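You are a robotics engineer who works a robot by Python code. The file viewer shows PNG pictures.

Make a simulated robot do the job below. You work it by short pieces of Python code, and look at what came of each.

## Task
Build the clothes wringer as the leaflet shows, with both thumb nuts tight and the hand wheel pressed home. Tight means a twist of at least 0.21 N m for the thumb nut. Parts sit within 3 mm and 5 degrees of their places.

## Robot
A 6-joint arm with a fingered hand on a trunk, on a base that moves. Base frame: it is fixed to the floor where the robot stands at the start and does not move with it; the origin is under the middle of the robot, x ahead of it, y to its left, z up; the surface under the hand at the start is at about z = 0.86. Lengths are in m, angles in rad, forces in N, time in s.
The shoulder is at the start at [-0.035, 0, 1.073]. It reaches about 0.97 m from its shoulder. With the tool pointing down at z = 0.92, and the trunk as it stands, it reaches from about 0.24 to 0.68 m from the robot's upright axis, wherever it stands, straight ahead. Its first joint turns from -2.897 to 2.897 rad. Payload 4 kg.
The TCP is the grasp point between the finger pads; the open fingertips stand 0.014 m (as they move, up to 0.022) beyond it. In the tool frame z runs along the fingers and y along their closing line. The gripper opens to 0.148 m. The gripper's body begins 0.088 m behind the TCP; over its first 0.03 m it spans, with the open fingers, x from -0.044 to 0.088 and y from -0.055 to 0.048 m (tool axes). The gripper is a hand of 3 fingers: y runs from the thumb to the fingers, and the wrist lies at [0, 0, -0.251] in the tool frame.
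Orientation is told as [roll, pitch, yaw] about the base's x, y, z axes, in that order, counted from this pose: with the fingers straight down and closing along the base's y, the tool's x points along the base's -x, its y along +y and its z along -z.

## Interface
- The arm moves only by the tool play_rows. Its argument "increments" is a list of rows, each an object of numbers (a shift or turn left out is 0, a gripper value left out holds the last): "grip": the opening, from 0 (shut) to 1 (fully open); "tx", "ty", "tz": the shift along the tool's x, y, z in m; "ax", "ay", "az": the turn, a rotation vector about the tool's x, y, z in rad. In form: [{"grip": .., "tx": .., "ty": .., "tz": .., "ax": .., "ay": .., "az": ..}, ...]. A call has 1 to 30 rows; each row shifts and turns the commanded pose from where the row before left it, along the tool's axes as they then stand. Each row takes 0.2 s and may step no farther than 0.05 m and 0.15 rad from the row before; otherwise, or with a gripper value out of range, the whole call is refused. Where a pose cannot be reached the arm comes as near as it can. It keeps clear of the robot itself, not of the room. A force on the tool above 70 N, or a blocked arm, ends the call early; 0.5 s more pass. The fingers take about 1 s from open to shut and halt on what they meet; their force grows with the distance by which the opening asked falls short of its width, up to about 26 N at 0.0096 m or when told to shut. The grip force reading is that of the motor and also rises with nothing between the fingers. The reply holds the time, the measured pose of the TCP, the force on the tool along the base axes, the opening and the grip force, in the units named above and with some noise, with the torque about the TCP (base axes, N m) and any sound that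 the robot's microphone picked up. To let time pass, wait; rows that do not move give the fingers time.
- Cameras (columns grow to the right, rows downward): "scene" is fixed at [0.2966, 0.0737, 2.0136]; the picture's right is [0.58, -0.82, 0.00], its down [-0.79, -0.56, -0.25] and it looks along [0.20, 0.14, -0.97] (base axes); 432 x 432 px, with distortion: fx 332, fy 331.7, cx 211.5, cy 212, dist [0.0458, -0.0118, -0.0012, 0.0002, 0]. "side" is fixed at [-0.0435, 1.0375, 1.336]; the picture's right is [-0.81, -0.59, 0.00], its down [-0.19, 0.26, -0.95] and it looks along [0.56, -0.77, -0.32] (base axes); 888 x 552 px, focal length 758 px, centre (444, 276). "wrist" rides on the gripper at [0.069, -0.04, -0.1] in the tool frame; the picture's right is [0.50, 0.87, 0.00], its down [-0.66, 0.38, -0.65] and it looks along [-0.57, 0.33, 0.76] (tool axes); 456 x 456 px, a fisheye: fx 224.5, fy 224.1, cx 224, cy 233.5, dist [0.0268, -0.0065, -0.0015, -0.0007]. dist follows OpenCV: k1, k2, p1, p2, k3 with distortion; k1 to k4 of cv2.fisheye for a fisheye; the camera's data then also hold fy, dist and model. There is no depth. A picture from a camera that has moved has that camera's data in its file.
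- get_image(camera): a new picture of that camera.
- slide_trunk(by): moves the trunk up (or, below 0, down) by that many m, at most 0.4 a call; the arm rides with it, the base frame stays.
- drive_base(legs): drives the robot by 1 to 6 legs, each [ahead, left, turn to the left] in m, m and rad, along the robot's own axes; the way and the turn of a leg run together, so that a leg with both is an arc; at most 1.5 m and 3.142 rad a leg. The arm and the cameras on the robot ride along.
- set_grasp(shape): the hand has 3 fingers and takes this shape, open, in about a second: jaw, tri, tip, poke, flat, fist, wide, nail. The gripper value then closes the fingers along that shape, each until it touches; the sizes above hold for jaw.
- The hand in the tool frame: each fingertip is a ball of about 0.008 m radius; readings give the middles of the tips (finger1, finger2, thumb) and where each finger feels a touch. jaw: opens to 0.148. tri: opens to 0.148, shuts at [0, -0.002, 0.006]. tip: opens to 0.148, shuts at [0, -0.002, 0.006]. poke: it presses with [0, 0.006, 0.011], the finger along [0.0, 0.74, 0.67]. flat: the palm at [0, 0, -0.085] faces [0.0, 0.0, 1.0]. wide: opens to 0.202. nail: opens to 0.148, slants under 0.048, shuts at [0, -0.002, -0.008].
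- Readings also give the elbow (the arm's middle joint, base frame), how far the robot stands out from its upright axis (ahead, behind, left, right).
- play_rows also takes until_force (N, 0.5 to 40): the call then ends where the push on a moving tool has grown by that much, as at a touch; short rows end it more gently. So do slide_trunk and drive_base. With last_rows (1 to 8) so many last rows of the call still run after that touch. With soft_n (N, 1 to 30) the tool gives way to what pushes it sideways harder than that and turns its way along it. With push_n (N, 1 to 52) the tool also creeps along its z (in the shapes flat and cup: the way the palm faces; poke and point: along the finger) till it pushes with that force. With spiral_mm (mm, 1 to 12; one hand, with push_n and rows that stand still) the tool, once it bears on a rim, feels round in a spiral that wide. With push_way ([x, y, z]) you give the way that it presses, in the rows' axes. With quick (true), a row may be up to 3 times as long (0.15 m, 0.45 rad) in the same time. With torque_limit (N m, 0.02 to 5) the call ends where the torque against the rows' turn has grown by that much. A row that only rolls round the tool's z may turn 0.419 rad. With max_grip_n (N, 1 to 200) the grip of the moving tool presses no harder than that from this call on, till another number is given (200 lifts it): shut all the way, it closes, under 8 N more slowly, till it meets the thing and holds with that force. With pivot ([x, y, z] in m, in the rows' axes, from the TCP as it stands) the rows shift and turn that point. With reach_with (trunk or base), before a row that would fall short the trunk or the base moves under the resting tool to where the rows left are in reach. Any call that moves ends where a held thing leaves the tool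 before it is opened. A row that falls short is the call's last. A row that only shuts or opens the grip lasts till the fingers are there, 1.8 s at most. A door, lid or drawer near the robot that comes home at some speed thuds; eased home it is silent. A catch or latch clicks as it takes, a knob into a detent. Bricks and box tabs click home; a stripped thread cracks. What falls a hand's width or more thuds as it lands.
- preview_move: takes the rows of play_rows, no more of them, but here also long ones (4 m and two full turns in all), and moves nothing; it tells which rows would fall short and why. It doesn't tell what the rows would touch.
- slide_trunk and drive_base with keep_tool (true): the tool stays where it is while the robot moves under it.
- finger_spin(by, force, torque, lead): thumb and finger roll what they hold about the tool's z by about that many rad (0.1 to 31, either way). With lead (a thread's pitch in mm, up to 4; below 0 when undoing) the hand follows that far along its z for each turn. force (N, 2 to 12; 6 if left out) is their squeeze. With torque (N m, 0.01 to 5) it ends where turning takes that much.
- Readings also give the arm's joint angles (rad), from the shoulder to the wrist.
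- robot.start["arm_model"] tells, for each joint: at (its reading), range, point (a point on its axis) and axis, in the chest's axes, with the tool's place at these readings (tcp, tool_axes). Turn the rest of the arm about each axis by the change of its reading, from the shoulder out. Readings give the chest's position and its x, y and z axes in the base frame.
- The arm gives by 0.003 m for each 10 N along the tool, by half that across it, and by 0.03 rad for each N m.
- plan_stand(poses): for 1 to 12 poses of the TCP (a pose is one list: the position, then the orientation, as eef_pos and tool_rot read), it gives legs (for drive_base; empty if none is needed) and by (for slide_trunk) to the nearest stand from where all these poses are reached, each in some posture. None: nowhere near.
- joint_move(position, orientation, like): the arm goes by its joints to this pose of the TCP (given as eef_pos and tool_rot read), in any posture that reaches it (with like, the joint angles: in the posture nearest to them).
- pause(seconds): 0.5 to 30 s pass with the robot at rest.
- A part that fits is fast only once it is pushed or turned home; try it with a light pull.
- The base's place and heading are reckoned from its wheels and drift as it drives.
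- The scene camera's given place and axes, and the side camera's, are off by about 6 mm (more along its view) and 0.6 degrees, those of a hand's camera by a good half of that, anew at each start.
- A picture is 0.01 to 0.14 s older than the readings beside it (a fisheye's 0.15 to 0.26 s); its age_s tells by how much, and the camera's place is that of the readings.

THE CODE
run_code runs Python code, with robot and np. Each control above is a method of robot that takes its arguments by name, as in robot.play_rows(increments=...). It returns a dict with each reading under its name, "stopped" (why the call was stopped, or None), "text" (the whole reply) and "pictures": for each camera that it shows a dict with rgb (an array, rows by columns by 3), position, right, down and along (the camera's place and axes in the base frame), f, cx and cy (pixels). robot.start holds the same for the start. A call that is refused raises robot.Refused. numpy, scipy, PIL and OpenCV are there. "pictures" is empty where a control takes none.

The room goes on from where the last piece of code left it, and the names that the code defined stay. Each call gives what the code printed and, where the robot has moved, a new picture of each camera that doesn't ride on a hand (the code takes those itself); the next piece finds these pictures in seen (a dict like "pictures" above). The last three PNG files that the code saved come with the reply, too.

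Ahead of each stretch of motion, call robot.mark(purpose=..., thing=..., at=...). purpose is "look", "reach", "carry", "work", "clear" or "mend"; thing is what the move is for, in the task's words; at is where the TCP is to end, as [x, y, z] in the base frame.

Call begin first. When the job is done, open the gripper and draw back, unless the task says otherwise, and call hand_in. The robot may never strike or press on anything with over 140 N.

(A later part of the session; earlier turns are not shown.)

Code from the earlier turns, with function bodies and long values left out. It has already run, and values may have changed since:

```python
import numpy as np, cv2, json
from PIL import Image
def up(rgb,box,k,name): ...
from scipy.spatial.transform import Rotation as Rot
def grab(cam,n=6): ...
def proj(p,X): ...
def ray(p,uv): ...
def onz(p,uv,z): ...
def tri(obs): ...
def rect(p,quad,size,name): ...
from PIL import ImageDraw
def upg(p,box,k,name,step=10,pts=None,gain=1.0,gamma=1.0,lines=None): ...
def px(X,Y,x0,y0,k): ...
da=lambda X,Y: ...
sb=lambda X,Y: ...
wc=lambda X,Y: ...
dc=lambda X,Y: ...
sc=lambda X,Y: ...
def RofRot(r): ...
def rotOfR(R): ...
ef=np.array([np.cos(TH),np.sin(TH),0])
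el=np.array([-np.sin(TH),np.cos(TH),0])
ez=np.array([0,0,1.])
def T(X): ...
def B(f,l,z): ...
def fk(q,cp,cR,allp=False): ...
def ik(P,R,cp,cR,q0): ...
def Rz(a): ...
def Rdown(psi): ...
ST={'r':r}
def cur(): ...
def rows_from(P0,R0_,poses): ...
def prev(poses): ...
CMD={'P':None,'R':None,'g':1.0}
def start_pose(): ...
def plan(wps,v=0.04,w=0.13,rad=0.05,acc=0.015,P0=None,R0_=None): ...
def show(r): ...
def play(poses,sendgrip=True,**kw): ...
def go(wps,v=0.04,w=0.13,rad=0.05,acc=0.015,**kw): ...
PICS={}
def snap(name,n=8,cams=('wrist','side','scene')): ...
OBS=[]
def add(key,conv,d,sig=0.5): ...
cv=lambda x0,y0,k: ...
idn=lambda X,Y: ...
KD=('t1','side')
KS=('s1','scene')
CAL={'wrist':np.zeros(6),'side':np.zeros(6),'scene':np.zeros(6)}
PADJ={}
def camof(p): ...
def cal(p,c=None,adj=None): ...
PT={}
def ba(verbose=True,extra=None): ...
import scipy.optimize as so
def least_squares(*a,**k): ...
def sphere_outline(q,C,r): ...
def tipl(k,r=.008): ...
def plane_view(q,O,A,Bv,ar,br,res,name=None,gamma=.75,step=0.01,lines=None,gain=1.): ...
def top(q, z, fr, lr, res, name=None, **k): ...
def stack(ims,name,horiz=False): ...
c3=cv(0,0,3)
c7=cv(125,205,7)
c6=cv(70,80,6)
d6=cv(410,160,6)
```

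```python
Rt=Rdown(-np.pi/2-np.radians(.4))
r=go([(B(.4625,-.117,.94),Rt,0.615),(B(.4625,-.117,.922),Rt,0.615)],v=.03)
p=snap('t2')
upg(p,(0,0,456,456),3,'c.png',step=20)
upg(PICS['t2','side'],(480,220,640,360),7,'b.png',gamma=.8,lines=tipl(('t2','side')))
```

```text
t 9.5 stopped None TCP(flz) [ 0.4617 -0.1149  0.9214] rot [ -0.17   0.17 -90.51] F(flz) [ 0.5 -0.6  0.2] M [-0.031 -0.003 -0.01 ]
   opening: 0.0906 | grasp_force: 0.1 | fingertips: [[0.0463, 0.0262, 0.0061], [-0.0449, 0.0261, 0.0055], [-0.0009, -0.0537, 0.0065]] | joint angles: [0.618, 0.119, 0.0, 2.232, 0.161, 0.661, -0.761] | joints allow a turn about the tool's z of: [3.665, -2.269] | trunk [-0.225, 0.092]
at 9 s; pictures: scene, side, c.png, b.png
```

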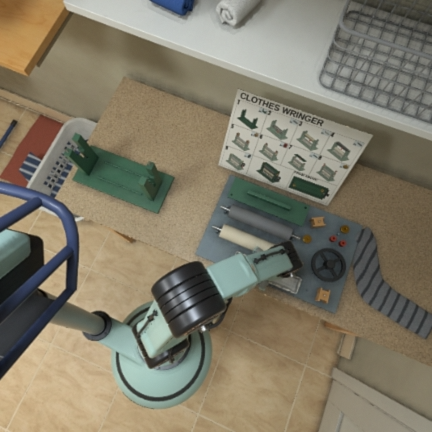

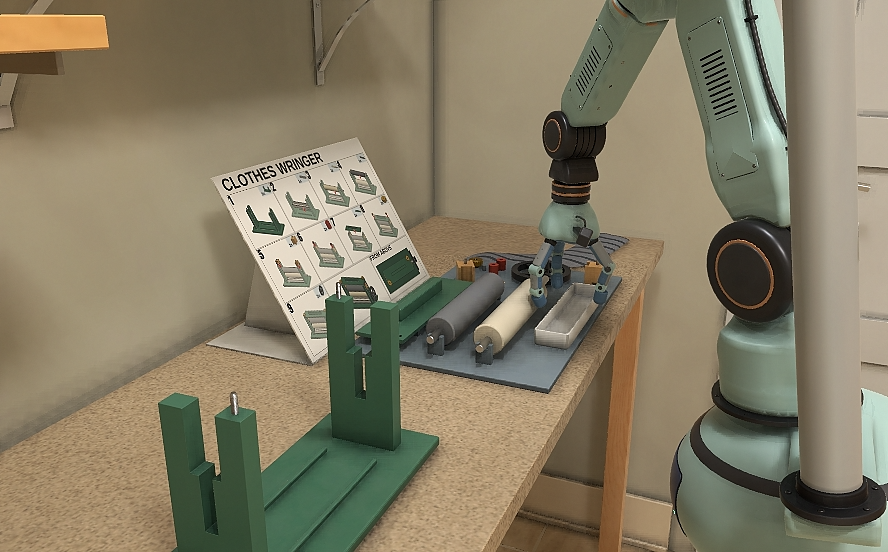

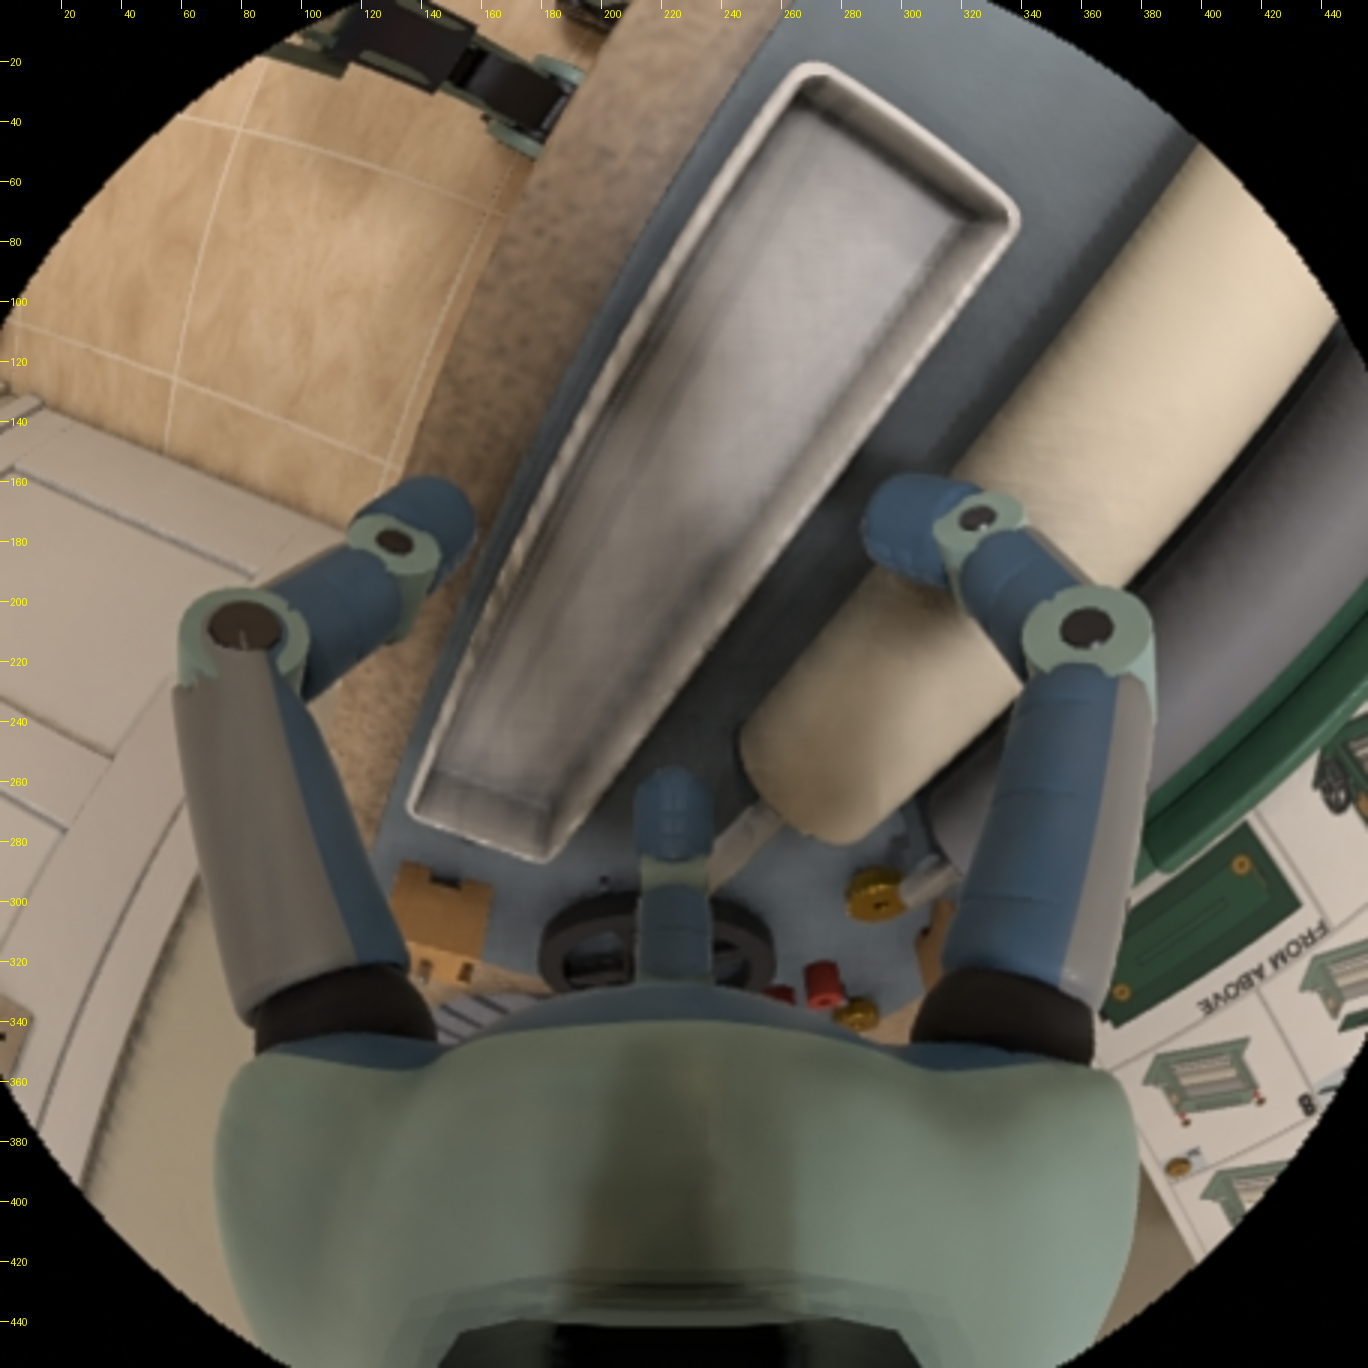

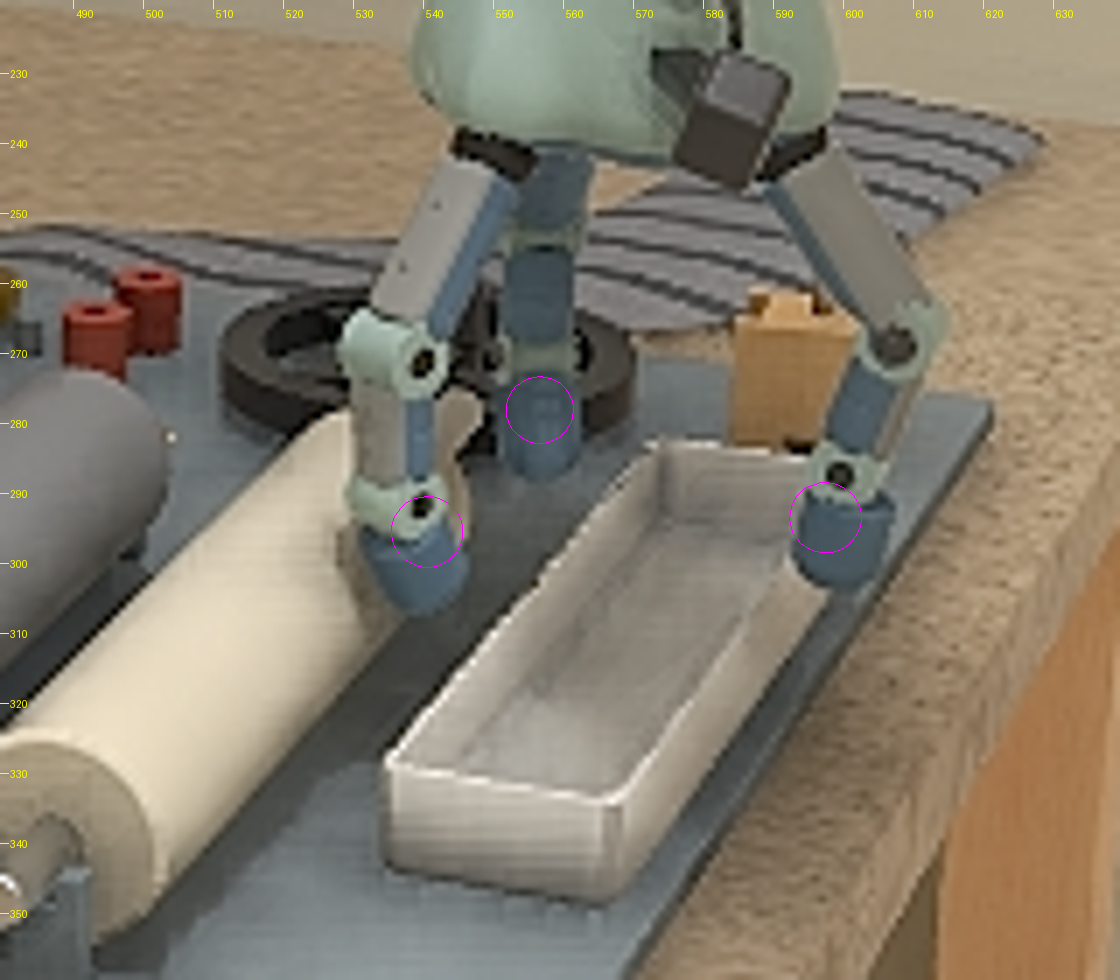

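```python
def sync(): CMD['P']=None
sync()
r=go([(B(.4615,-.117,.888),Rt,None)],v=.012,acc=.008,until_force=5)
if not r['stopped']:
    r=robot.play_rows(increments=[dict(grip=0.35)],max_grip_n=10);ST['r']=r;CMD['g']=.35;show(r)
p=snap('t3')
upg(p,(0,0,456,456),3,'c.png',step=20)
upg(PICS['t3','side'],(480,220,640,360),7,'b.png',gamma=.8,lines=tipl(('t3','side')))
```

```text
t 11.3 stopped None TCP(flz) [ 0.4621 -0.1183  0.889 ] rot [  0.34   0.06 -90.16] F(flz) [-1.9 -0.8  0.9] M [ 0.067 -0.066  0.05 ]
   opening: 0.0911 | grasp_force: 0.0 | fingertips: [[0.0469, 0.0243, 0.0059], [-0.0467, 0.026, 0.0066], [-0.0009, -0.0537, 0.0065]] | touch: [[0.0555, 0.039, -0.012], -, -] | joint angles: [0.618, 0.192, 0.0, 2.26, 0.19, 0.557, -0.801] | joints allow a turn about the tool's z of: [3.84, -2.094] | trunk [-0.225, 0.092]
t 12.2 stopped None TCP(flz) [ 0.4614 -0.1174  0.8899] rot [  0.11  -0.23 -90.28] F(flz) [-0.1  0.2 -0.7] M [-0.028 -0.035  0.   ]
   mean force: [-0.6, -0.07, 0.31] | opening: 0.0689 | grasp_force: 10.3 | fingertips: [[0.0342, 0.0213, 0.0046], [-0.034, 0.022, 0.0062], [0.0006, -0.0439, 0.0058]] | touch: [[0.0338, 0.0144, 0.0049], [-0.0343, 0.0157, 0.0062], [0.0001, -0.0394, 0.0061]] | joint angles: [0.616, 0.192, 0.0, 2.258, 0.183, 0.555, -0.792] | joints allow a turn about the tool's z of: [3.84, -2.094] | trunk [-0.225, 0.092]
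at 12 s; pictures: scene, side, c.png, b.png
```

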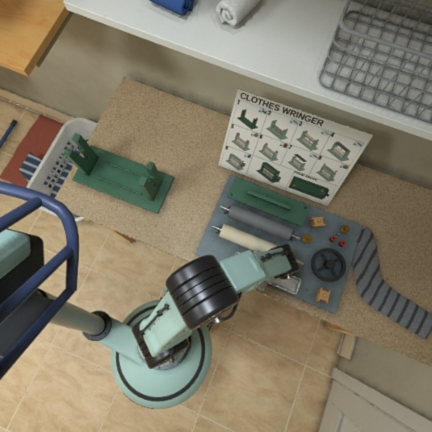

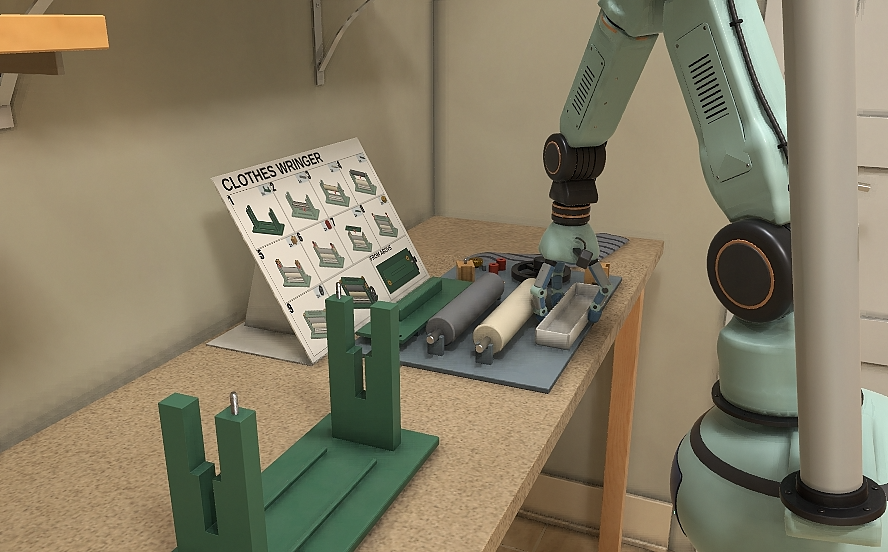

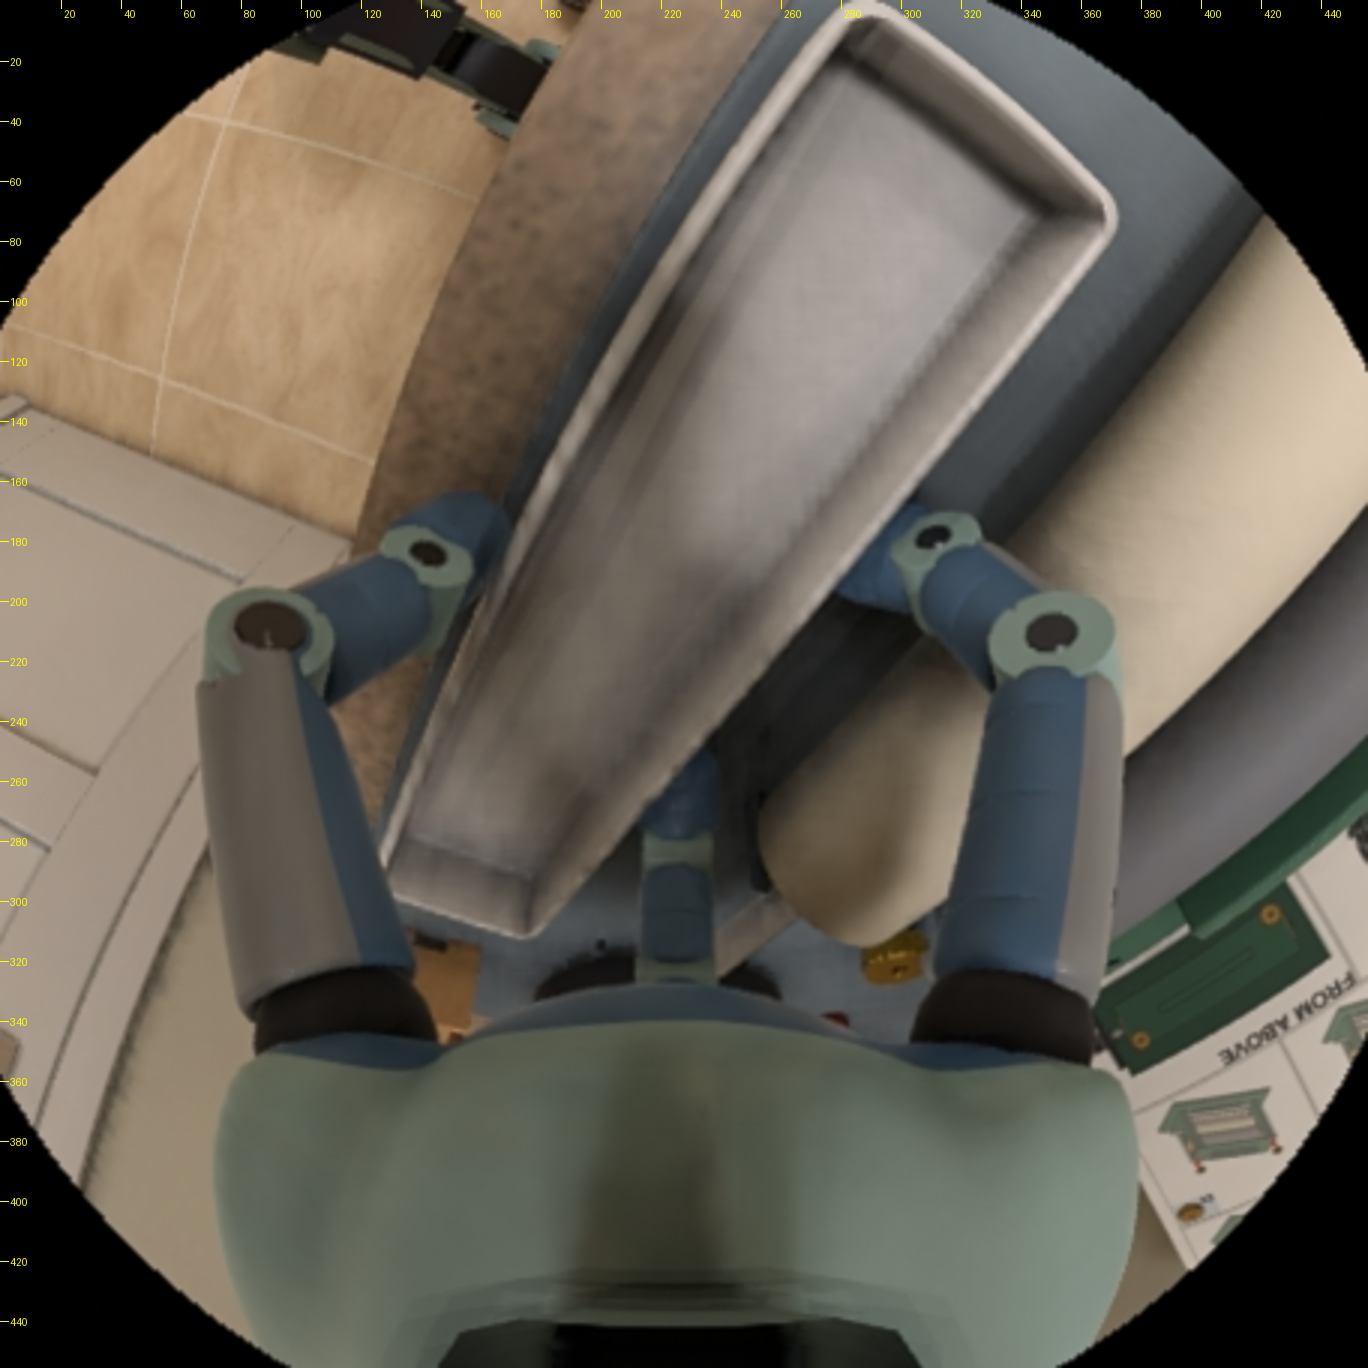

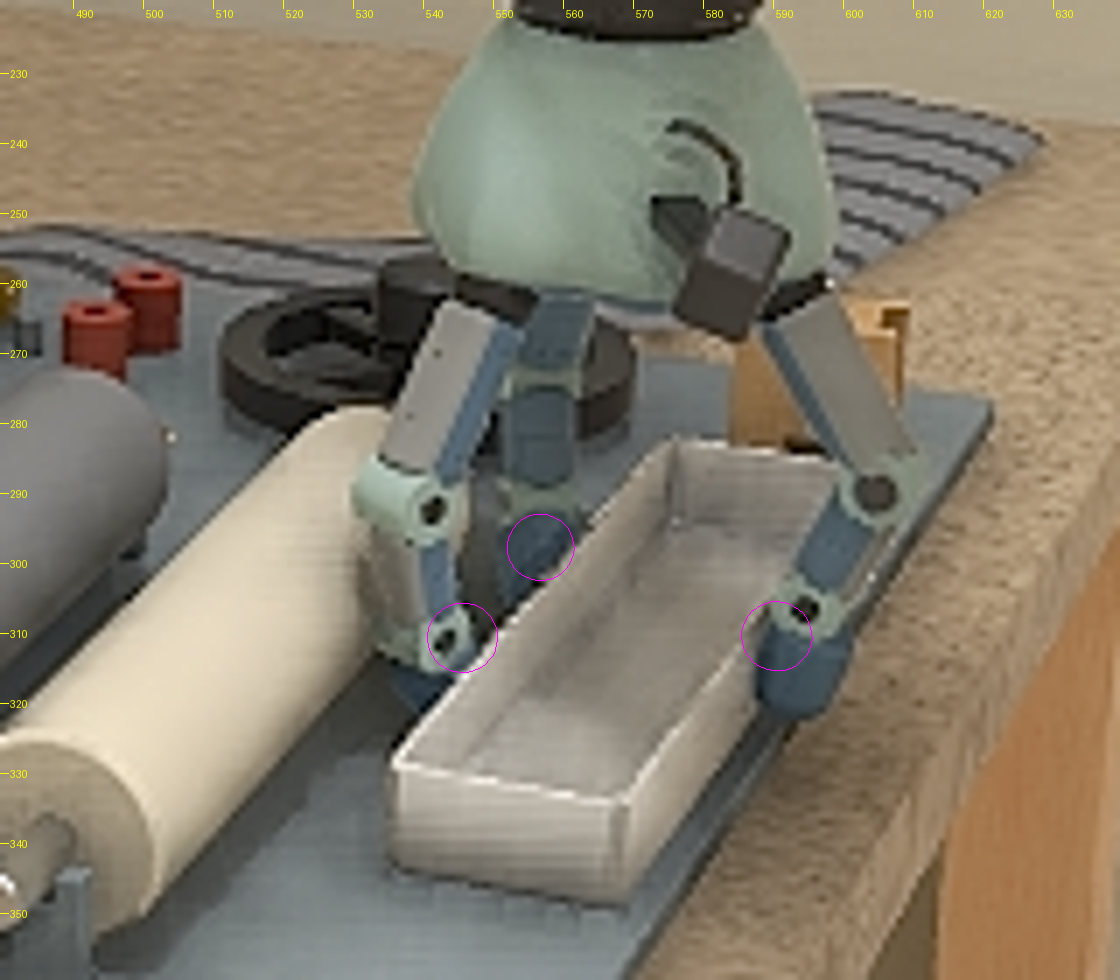

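```python
robot.mark(purpose='carry',thing='drip tray',at=list(B(.5825,.476,.897)))
sync()
Rf=Rdown(-np.pi/2+np.radians(.7))
r=go([(B(.4614,-.1174,.99),Rt,None),(B(.53,.15,1.11),Rt,None),(B(.5825,.476,1.105),Rf,None)],v=.045,rad=.06,acc=.01)
p=snap('t4')
upg(p,(0,0,456,456),3,'c.png',step=20,gamma=.8)
```

```text
t 16.9 stopped None TCP(flz) [0.5811 0.4755 1.1053] rot [  0.11   0.23 -89.42] F(flz) [-0.1  0.2 -0.7] M [ 0.003 -0.031  0.02 ]
   opening: 0.0664 | grasp_force: 10.4 | fingertips: [[0.0286, 0.0185, 0.0047], [-0.0294, 0.0186, 0.0054], [-0.0003, -0.0448, 0.0048]] | touch: [[0.0292, 0.0136, 0.0049], [-0.0292, 0.0142, 0.0047], [-0.0004, -0.0404, 0.0063]] | joint angles: [-0.831, 0.4, 0.0, 1.229, -0.126, 1.396, 0.805] | joints allow a turn about the tool's z of: [2.094, -3.665] | trunk [-0.225, 0.092]
at 17 s; pictures: scene, side, c.png
```

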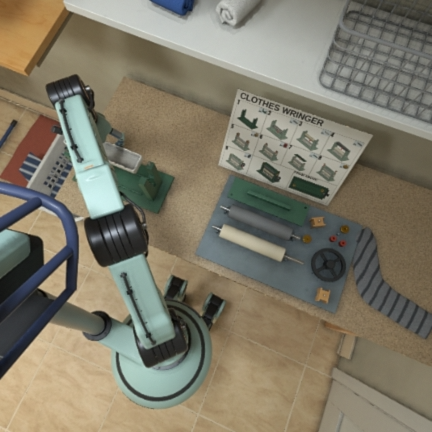

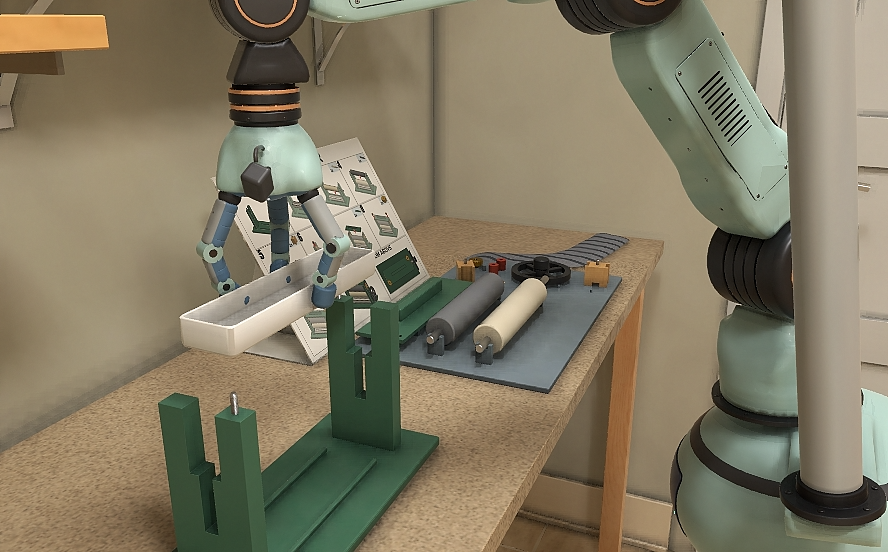

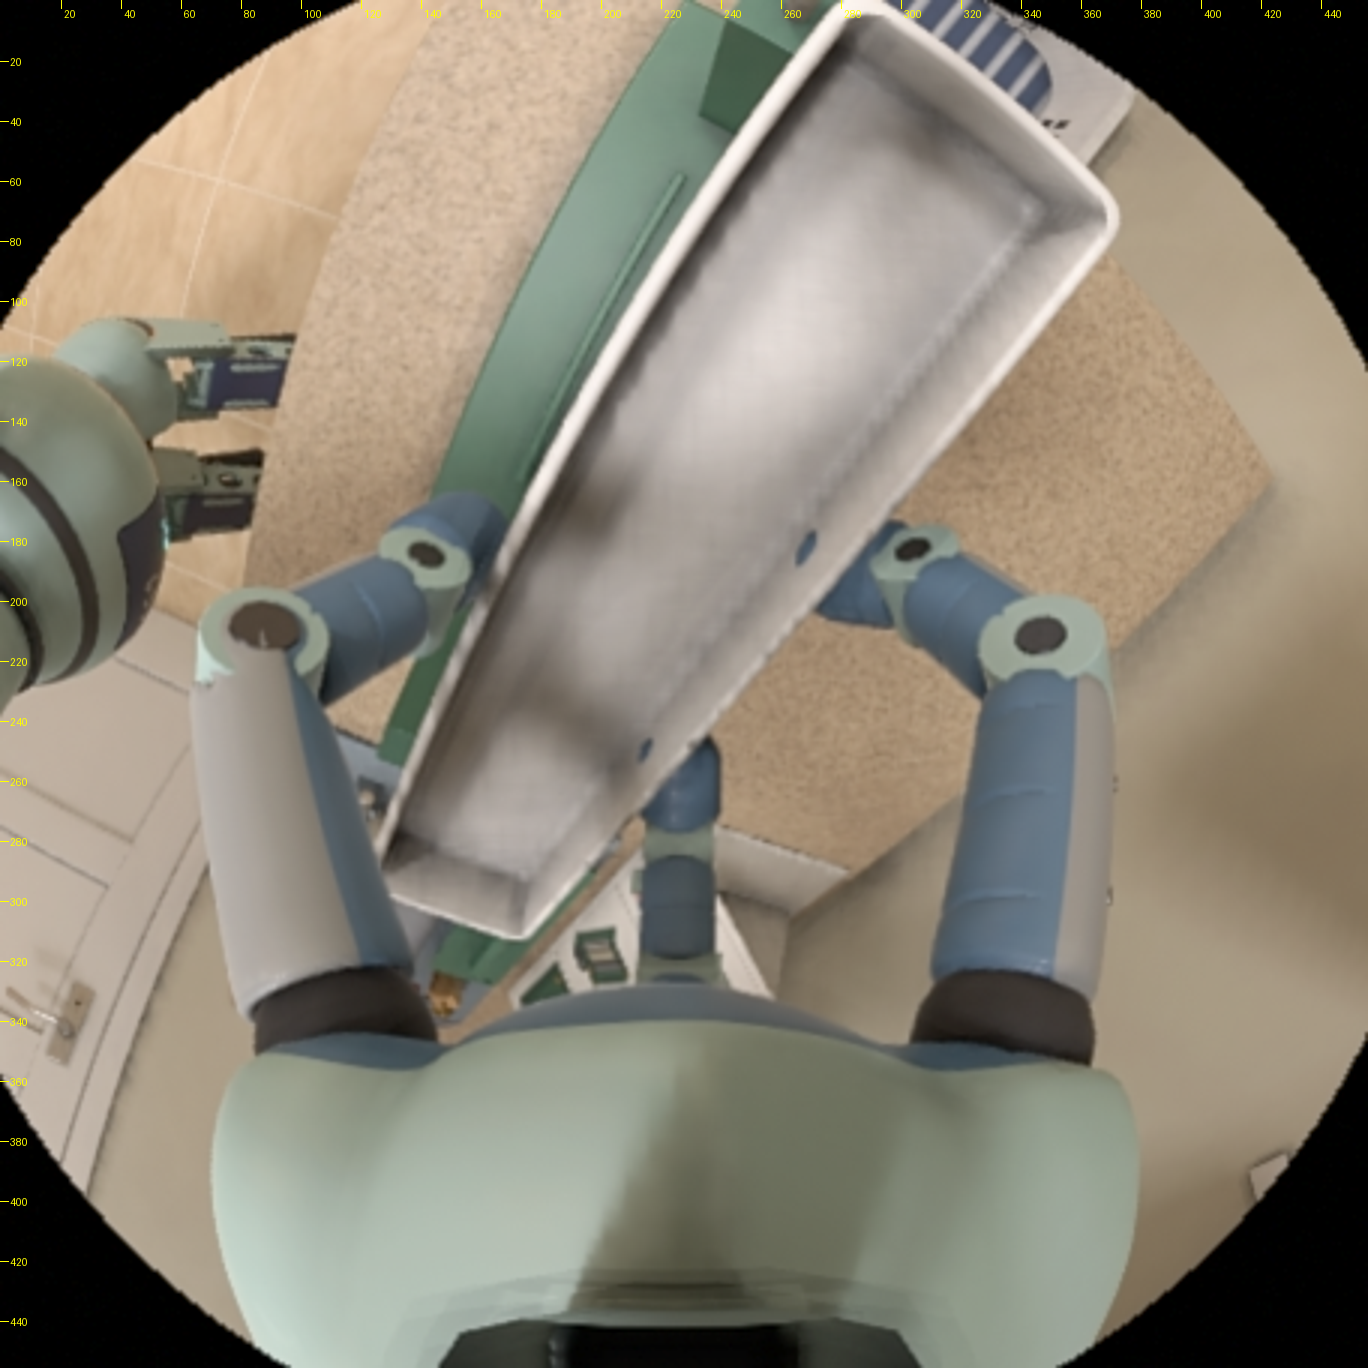

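```python
k=('t4','wrist')
upg(PICS[k],(195,0,305,85),12,'a.png',gamma=.8)
upg(PICS[k],(105,230,205,345),10,'b.png',gamma=.8)
upg(PICS['t4','side'],(150,130,410,440),5,'c.png',gamma=.8,lines=tipl(('t4','side')))
```

```text
at 17 s; pictures: a.png, b.png, c.png
```

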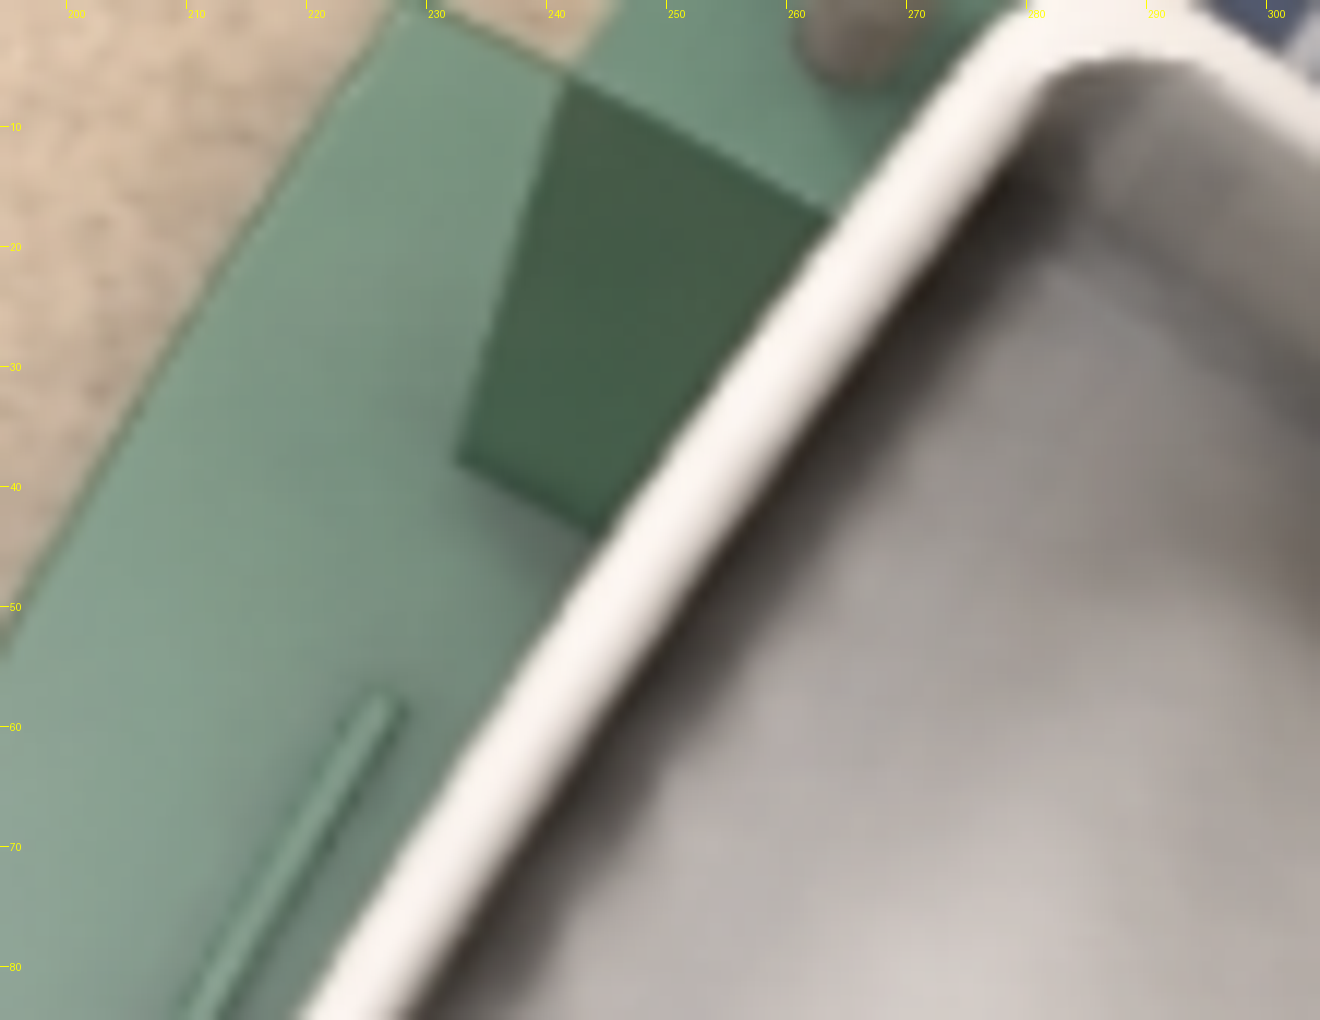

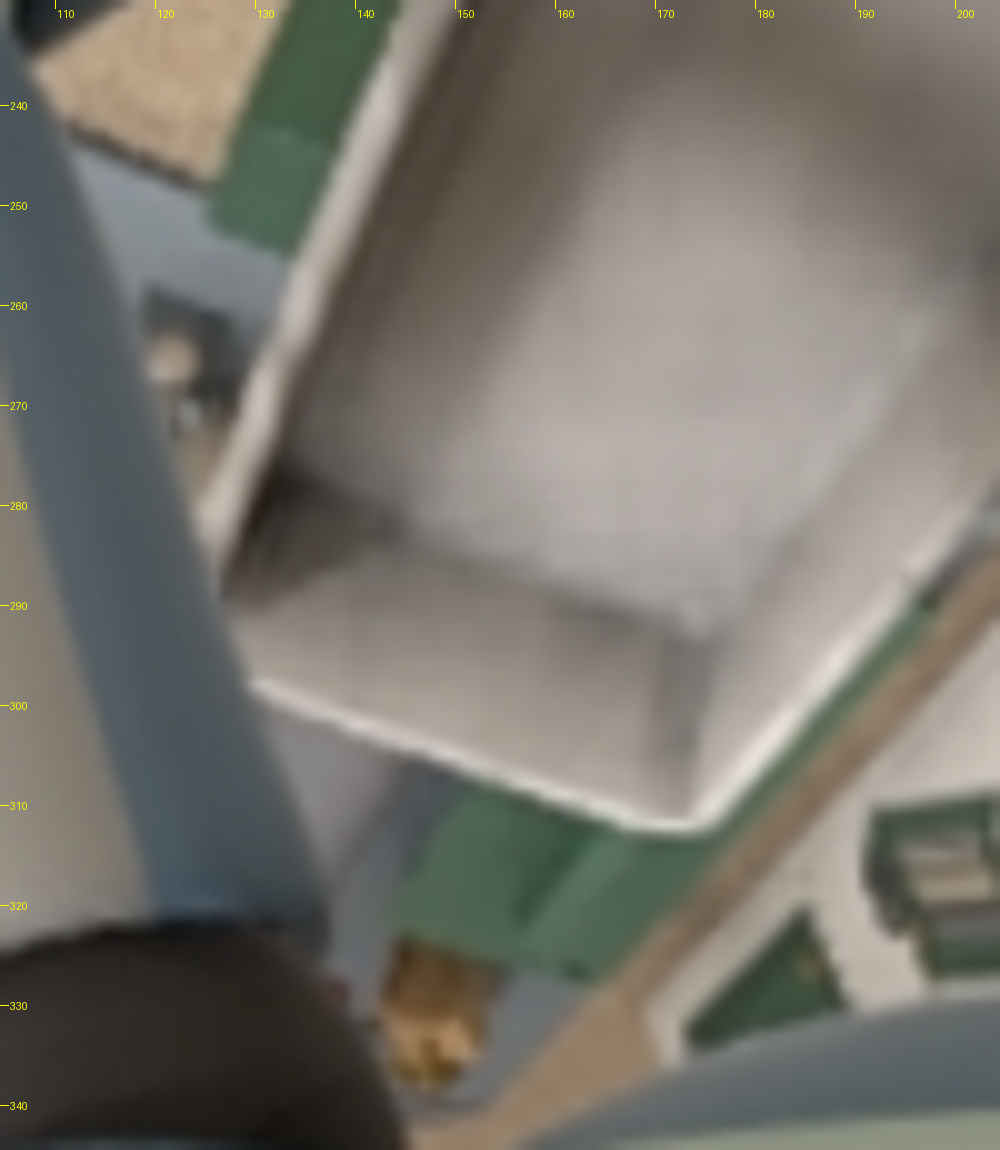

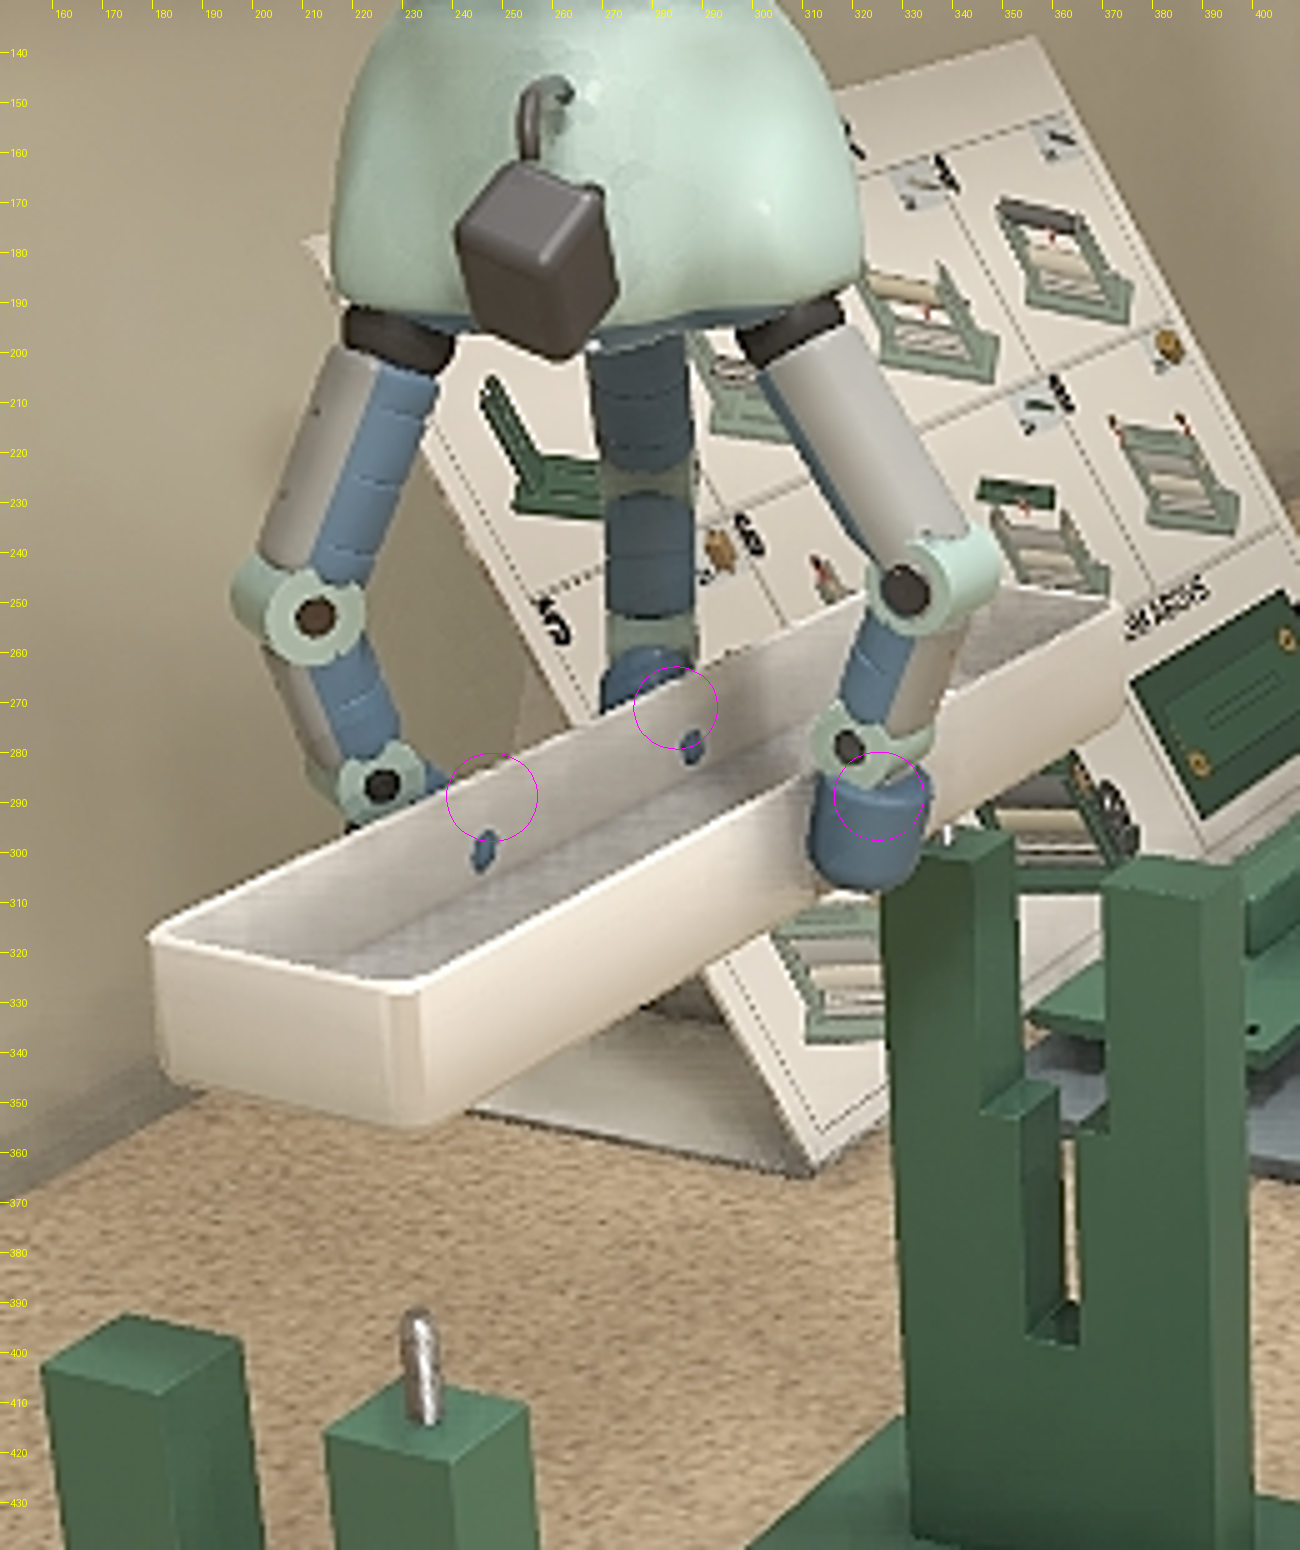

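```python
for k,p in PICS.items():
    if k[1]=='wrist':
        M=np.stack([p['right'],p['down'],p['along']],1)
        print(k,p['R'].T@(p['position']-p['tcp']),Rot.from_matrix(p['R'].T@M).as_rotvec())
FN=['cf','cl','yaw','zb','zt','a','t','W','w1','w2','zs','z0','sf','zst','ri','rw','rl','rh','pw','pl','pr']
FP=dict(zip(FN,[.5705,.476,.012,.866,1.039,.119,.02,.039,.017,.0065,.98,.93,.028,1.056,.028,.004,.09,.003,.07,.17,.17]))
def fw(P,u,v,z):
    c,s_=np.cos(P['yaw']),np.sin(P['yaw']);return B(P['cf']+c*u-s_*v,P['cl']+s_*u+c*v,z)
def fpt(name,P):
    u,v,z=eval(name[2:],{},P);return fw(P,u,v,z)
ren={'Lb_out_back':'F:W,a+t,zt','Lb_in_back':'F:W,a,zt','Lb_in_front':'F:w1,a,zt','Lb_out_front':'F:w1,a+t,zt','Lf_in_front':'F:-W,a,zt','Rf_out_front':'F:-W,-a-t,zt','Rf_in_front':'F:-W,-a,zt','R_bot_out_front':'F:-W,-a-t,zb','base_R_front':'F:-pw,-pr,zb'}
OBS[:]=[(o[0],ren.get(o[1],o[1]),o[2],o[3]) for o in OBS]
add(KD,da,{'F:-w1,a+t,zt':(300,586),'F:-W,a+t,zt':(402,610),'F:-sf,a+t/2,zst':(373,488),'F:-sf,a+t/2,zt':(381,574),'F:w1,a+t,zs':(198,811),'F:w2,a+t,zs':(237,821),'F:-w2,a+t,zs':(290,839),'F:-w1,a+t,zs':(324,847),'F:w2,a+t,z0':(262,1045),'F:-w2,a+t,z0':(313,1061),'F:w1,a,zs':(261,764),'F:w2,a,zs':(296,774),
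 'F:W,-a,zt':(743,117),'F:w1,-a,zt':(818,127),'F:w1,-a-t,zt':(850,106),'F:-w1,-a,zt':(922,147),'F:-w1,-a-t,zt':(951,125),'F:sf,-a-t/2,zst':(793,48),'F:sf,-a-t/2,zt':(796,111),'F:W,-a,zb':(770,668),'F:-W,-a,zb':(1013,722),'F:w1,-a,zs':(825,330),'F:w2,-a,zs':(856,335),'F:-w2,-a,zs':(901,344),'F:w2,-a-t,zs':(886,312),'F:w2,-a,z0':(862,510),'F:-w2,-a,z0':(904,517),
 'F:ri,-rl,zb+rh':(748,713),'F:ri,-rl,zb':(748,724),'F:-ri-rw,-rl,zb+rh':(947,758),'F:-ri-rw,-rl,zb':(947,769),'F:-ri,-rl,zb+rh':(934,754)},.6)
add(KS,sb,{'F:-W,a,zb':(288,558),'F:W,a,zb':(387,373),'F:-pw,pl,zb':(120,600),'F:pw,pl,zb':(312,252),'F:pw,-pr,zb':(1143,573),'F:W,-a-t,zb':(1022,610)},.6)
k=('t4','wrist')
add(k,cv(195,0,12),{'F:-W,a,zt':(565,79),'F:-W,a,zb':(456,462),'F:-ri-rw/2,rl,zb+rh':(385,692),'F:-sf,a+t/2,zt':(852,32)},.5)
add(k,cv(105,230,10),{'F:-W,-a,zt':(237,120),'F:-W,-a-t,zt':(203,222),'cream_L':(172,359),'blk2_pin':(430,1075)},.6)
# knuckle pins (seen by both cameras at one moment) and the corner of the camera's housing
add(('t4','side'),cv(150,130,5),{'T:t4a':(315,617),'T:t4b':(382,786),'T:t4c':(906,591),'T:t4d':(848,747),'T:cam':(544,262)},.4)
add(('t4','wrist'),c3,{'T:t4a':(1041,635),'T:t4b':(912,549),'T:t4c':(264,626),'T:t4d':(426,554)},.6)
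s7=cv(480,220,7)
add(('t3','side'),s7,{'T:t3a':(432,511),'T:t3b':(444,640),'T:t3c':(876,493),'T:t3d':(805,609),'T:cam':(757,116)},.4)
add(('t3','wrist'),c3,{'T:t3a':(1051,632),'T:t3b':(932,537),'T:t3c':(270,626),'T:t3d':(428,553)},.6)
add(('t2','side'),s7,{'T:t2a':(423,361),'T:t2b':(422,505),'T:t2c':(896,345),'T:t2d':(839,474),'T:cam':(757,116)},.4)
OBS[:]=[o for o in OBS if not(o[0]==('t3','side') and o[1]=='T:cam')]
add(('t3','side'),s7,{'T:cam':(757,264)},.5)
add(('t2','wrist'),c3,{'T:t2a':(1087,627),'T:t2b':(977,518),'T:t2c':(244,624),'T:t2d':(394,542),'leaf_nutL':(1242,864),'leaf_nutR':(1122,992),'nut1':(882,904)},.6)
add(('t3','wrist'),c3,{'leaf_nutL':(1271,914),'leaf_nutR':(1141,1040)},.6)
add(('t1','side'),d6,{'T:t1a':(832,409),'T:t1b':(823,539),'T:t1c':(1254,396),'T:t1d':(1218,516),'T:cam':(1137,184)},.4)
add(('t1','wrist'),c3,{'T:t1a':(1099,629),'T:t1b':(1000,513),'T:t1c':(230,627),'T:t1d':(367,531)},.6)
def ba(verbose=True,extra=None):
    names=sorted({o[1] for o in OBS if not o[1].startswith('F:')});names=[n for n in names if sum(o[1]==n for o in OBS)>=2]
    def init(n):
        if n in PT: return PT[n]
        oo=[o for o in OBS if o[1]==n]
        if n.startswith('T:'):
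            L=[]
            for o in oo:
                q=cal(o[0]);R=q['R'];q2=dict(q);q2['position']=R.T@(q['position']-q['tcp'])
                for a in('right','down','along'): q2[a]=R.T@q[a]
                L.append((q2,o[2]))
            return tri(L)[0]
        return tri([(cal(o[0]),o[2]) for o in oo])[0]
    X0=[init(n) for n in names]
    keys=sorted({o[0] for o in OBS});wk=[k for k in keys if k[1]=='wrist']
    ix={n:i for i,n in enumerate(names)};nf=len(FN);n0=18+nf
    grp={k:[o for o in OBS if o[0]==k and (o[1] in ix or o[1].startswith('F:'))] for k in keys}
    code={o[1]:compile(o[1][2:],'','eval') for o in OBS if o[1].startswith('F:')}
    F0=np.array([FP[n] for n in FN])
    def unpack(x): return {'wrist':x[:6],'side':x[6:12],'scene':x[12:18]},dict(zip(FN,x[18:n0])),{k:x[n0+6*i:n0+6+6*i] for i,k in enumerate(wk)},x[n0+6*len(wk):].reshape(-1,3)
    def res(x,det=False):
        C,P,A,X=unpack(x);out=[];D=[]
        FX={n:fw(P,*eval(c,{},P)) for n,c in code.items()}
        for k in keys:
            g=grp[k]
            if not g: continue
            p=PICS[k];q=cal(p,C[k[1]],A.get(k))
            Y=np.array([FX[o[1]] if o[1] in FX else (p['tcp']+p['R']@X[ix[o[1]]] if o[1].startswith('T:') else X[ix[o[1]]]) for o in g])
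            e=proj(q,Y)-np.array([o[2] for o in g]);out.append((e/np.array([o[3] for o in g])[:,None]).ravel())
            if det: D+=[(k,o[1],ee) for o,ee in zip(g,e)]
        if det: return D
        out+=[C['wrist']/np.r_[[.0025]*3,[.005]*3],C['side']/np.r_[.005,.005,.009,[.008]*3],C['scene']/np.r_[.005,.005,.009,[.008]*3],(x[18:n0]-F0)/.05]
        out+=[A[k]/np.r_[[.0003]*3,[.001]*3] for k in wk]
        if extra: out.append(np.array(extra({n:X[i] for n,i in ix.items()},P)))
        return np.concatenate(out)
    x0=np.r_[CAL['wrist'],CAL['side'],CAL['scene'],F0,np.concatenate([PADJ.get(k,np.zeros(6)) for k in wk]),np.ravel(X0)]
    o=so.least_squares(res,x0,loss='soft_l1',f_scale=2,x_scale=0.002,max_nfev=15)
    C,P,A,X=unpack(o.x);CAL.update(C);PADJ.update(A);FP.update(P);PT.update({n:X[i] for n,i in ix.items()})
    sd=np.sqrt(np.diag(np.linalg.inv(o.jac.T@o.jac)))
    print('rms',np.sqrt(np.mean(o.fun**2)).round(2));
    for i,c in enumerate(C): print(c,(C[c]*1000).round(1),'sd',(sd[6*i:6*i+6]*1000).round(1))
    print(' '.join('%s=%.1f(%.1f)'%(n,P[n]*1000,sd[18+i]*1000) for i,n in enumerate(FN)))
    if verbose:
        sx=sd[n0+6*len(wk):].reshape(-1,3)
        for n,i in ix.items():
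            if verbose is True or any(n.startswith(v) for v in verbose): print(n,X[i] if n.startswith('T:') else T(X[i]),(sx[i]*1000).round(1))
    for k,n,e in res(o.x,True):
        if np.hypot(*e)>1.2: print('  big',k,n,e.round(1))
ba()
```

```text
('s0', 'wrist') [ 0.0688 -0.0393 -0.1002] [-0.6458 -0.3735  1.002 ]
('s1', 'wrist') [ 0.0695 -0.039  -0.1006] [-0.646  -0.3707  1.0016]
('t1', 'wrist') [ 0.0691 -0.0404 -0.099 ] [-0.6447 -0.3712  0.9994]
('t2', 'wrist') [ 0.0694 -0.0399 -0.1012] [-0.6451 -0.3726  1.0001]
('t3', 'wrist') [ 0.0682 -0.039  -0.0992] [-0.6436 -0.3706  1.0017]
('t4', 'wrist') [ 0.0707 -0.0392 -0.0997] [-0.6459 -0.372   1.0019]
rms 0.66
wrist [ 1.7 -0.5 -2.2 -4.8 -3.3 -0.7] sd [0.9 1.7 1.9 1.8 1.8 1.6]
side [10.7  3.8 -1.7 -5.8 -8.  -3.2] sd [1.8 2.4 2.1 1.1 1.5 1.4]
scene [-4.5  1.2  4.3  2.2 -4.9 -7.8] sd [4.  3.6 2.8 3.1 3.2 1.5]
cf=568.0(0.9) cl=478.2(0.9) yaw=19.7(1.7) zb=867.3(2.6) zt=1039.2(2.4) a=118.4(0.4) t=19.0(0.3) W=39.4(0.2) w1=16.0(0.2) w2=6.8(0.2) zs=979.9(2.5) z0=926.0(2.5) sf=28.0(0.4) zst=1058.1(2.4) ri=29.7(0.5) rw=3.7(0.8) rl=89.7(0.6) rh=4.1(0.6) pw=74.4(0.8) pl=167.7(2.0) pr=167.9(1.3)
T:cam [ 0.0902 -0.0516 -0.1103] [1.8 1.1 2.4]
T:t1a [ 0.0628  0.0272 -0.0394] [0.9 1.  2.4]
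T:t1b [ 0.0623  0.0281 -0.0049] [0.9 1.  2.5]
T:t1c [ 0.0089 -0.0672 -0.0399] [1.3 0.9 2.5]
T:t1d [ 0.0081 -0.0601 -0.0071] [1.2 0.9 2.5]
T:t2a [ 0.0614  0.0265 -0.0397] [0.9 1.  2.4]
T:t2b [ 0.0585  0.026  -0.0049] [0.9 1.  2.5]
T:t2c [ 0.0084 -0.0664 -0.0399] [1.3 0.9 2.5]
T:t2d [ 0.0073 -0.0557 -0.0076] [1.2 0.9 2.5]
T:t3a [ 0.0563  0.0262 -0.0346] [0.9 1.1 2.5]
T:t3b [ 0.05    0.0236 -0.0011] [0.9 1.  2.5]
T:t3c [ 0.0063 -0.0629 -0.0348] [1.3 0.9 2.5]
T:t3d [ 0.0066 -0.0489 -0.0046] [1.2 0.9 2.6]
T:t4a [ 0.0573  0.0262 -0.0352] [1.  1.1 2.4]
T:t4b [ 0.0487  0.0225 -0.0025] [1.  1.  2.5]
T:t4c [ 0.011  -0.0626 -0.0387] [1.1 0.9 2.4]
T:t4d [ 0.0102 -0.0487 -0.0079] [1.  0.9 2.4]
blk1_pin [ 0.4556 -0.3127  0.9082] [1.1 1.5 2.7]
blk2_pin [ 0.6821 -0.2213  0.908 ] [1.4 1.1 2.7]
cream_L [0.5248 0.109  0.892 ] [1.  1.2 2.5]
grey_L [0.6004 0.1094 0.892 ] [1.1 1.2 2.6]
holeL [0.6591 0.0902 0.8805] [1.  1.  2.5]
holeR [ 0.7166 -0.166   0.8817] [4.3 1.4 6.1]
leaf_BL [0.7553 0.1823 0.8557] [1.5 1.4 2.8]
leaf_BR [ 0.7638 -0.2394  0.8575] [4.8 1.6 6.3]
leaf_TL [0.9058 0.185  1.1169] [2.3 1.8 2.7]
leaf_TR [ 0.9137 -0.2359  1.1161] [2.4 2.1 2.9]
leaf_nutL [ 0.7774 -0.1012  0.8862] [1.4 1.  2.6]
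leaf_nutR [ 0.7899 -0.1954  0.9042] [1.7 1.1 2.6]
mat_LF [0.4177 0.1258 0.858 ] [1.  1.2 2.6]
mat_RF [ 0.4195 -0.3738  0.8614] [1.1 1.8 2.8]
nut1 [ 0.6153 -0.2082  0.8779] [1.8 1.2 2.9]
nut2 [ 0.6978 -0.316   0.8762] [1.9 1.8 2.9]
peg1 [ 0.4538 -0.265   0.8634] [1.3 2.  3.7]
red1 [ 0.651  -0.2892  0.8815] [1.6 1.4 2.8]
red2 [ 0.6479 -0.324   0.8815] [1.8 1.8 2.8]
shelf_b [0.6055 0.6167 1.3126] [1.9 1.4 2.4]
shelf_t [0.606  0.6162 1.3336] [1.9 1.4 2.5]
wheel [ 0.5615 -0.3021  0.8996] [1.6 2.  2.8]
  big ('t4', 'wrist') F:-sf,a+t/2,zt [-1.8  1.5]
  big ('t4', 'wrist') blk2_pin [-0.2 -1.4]
at 17 s; pictures: none, as the robot has not moved
```

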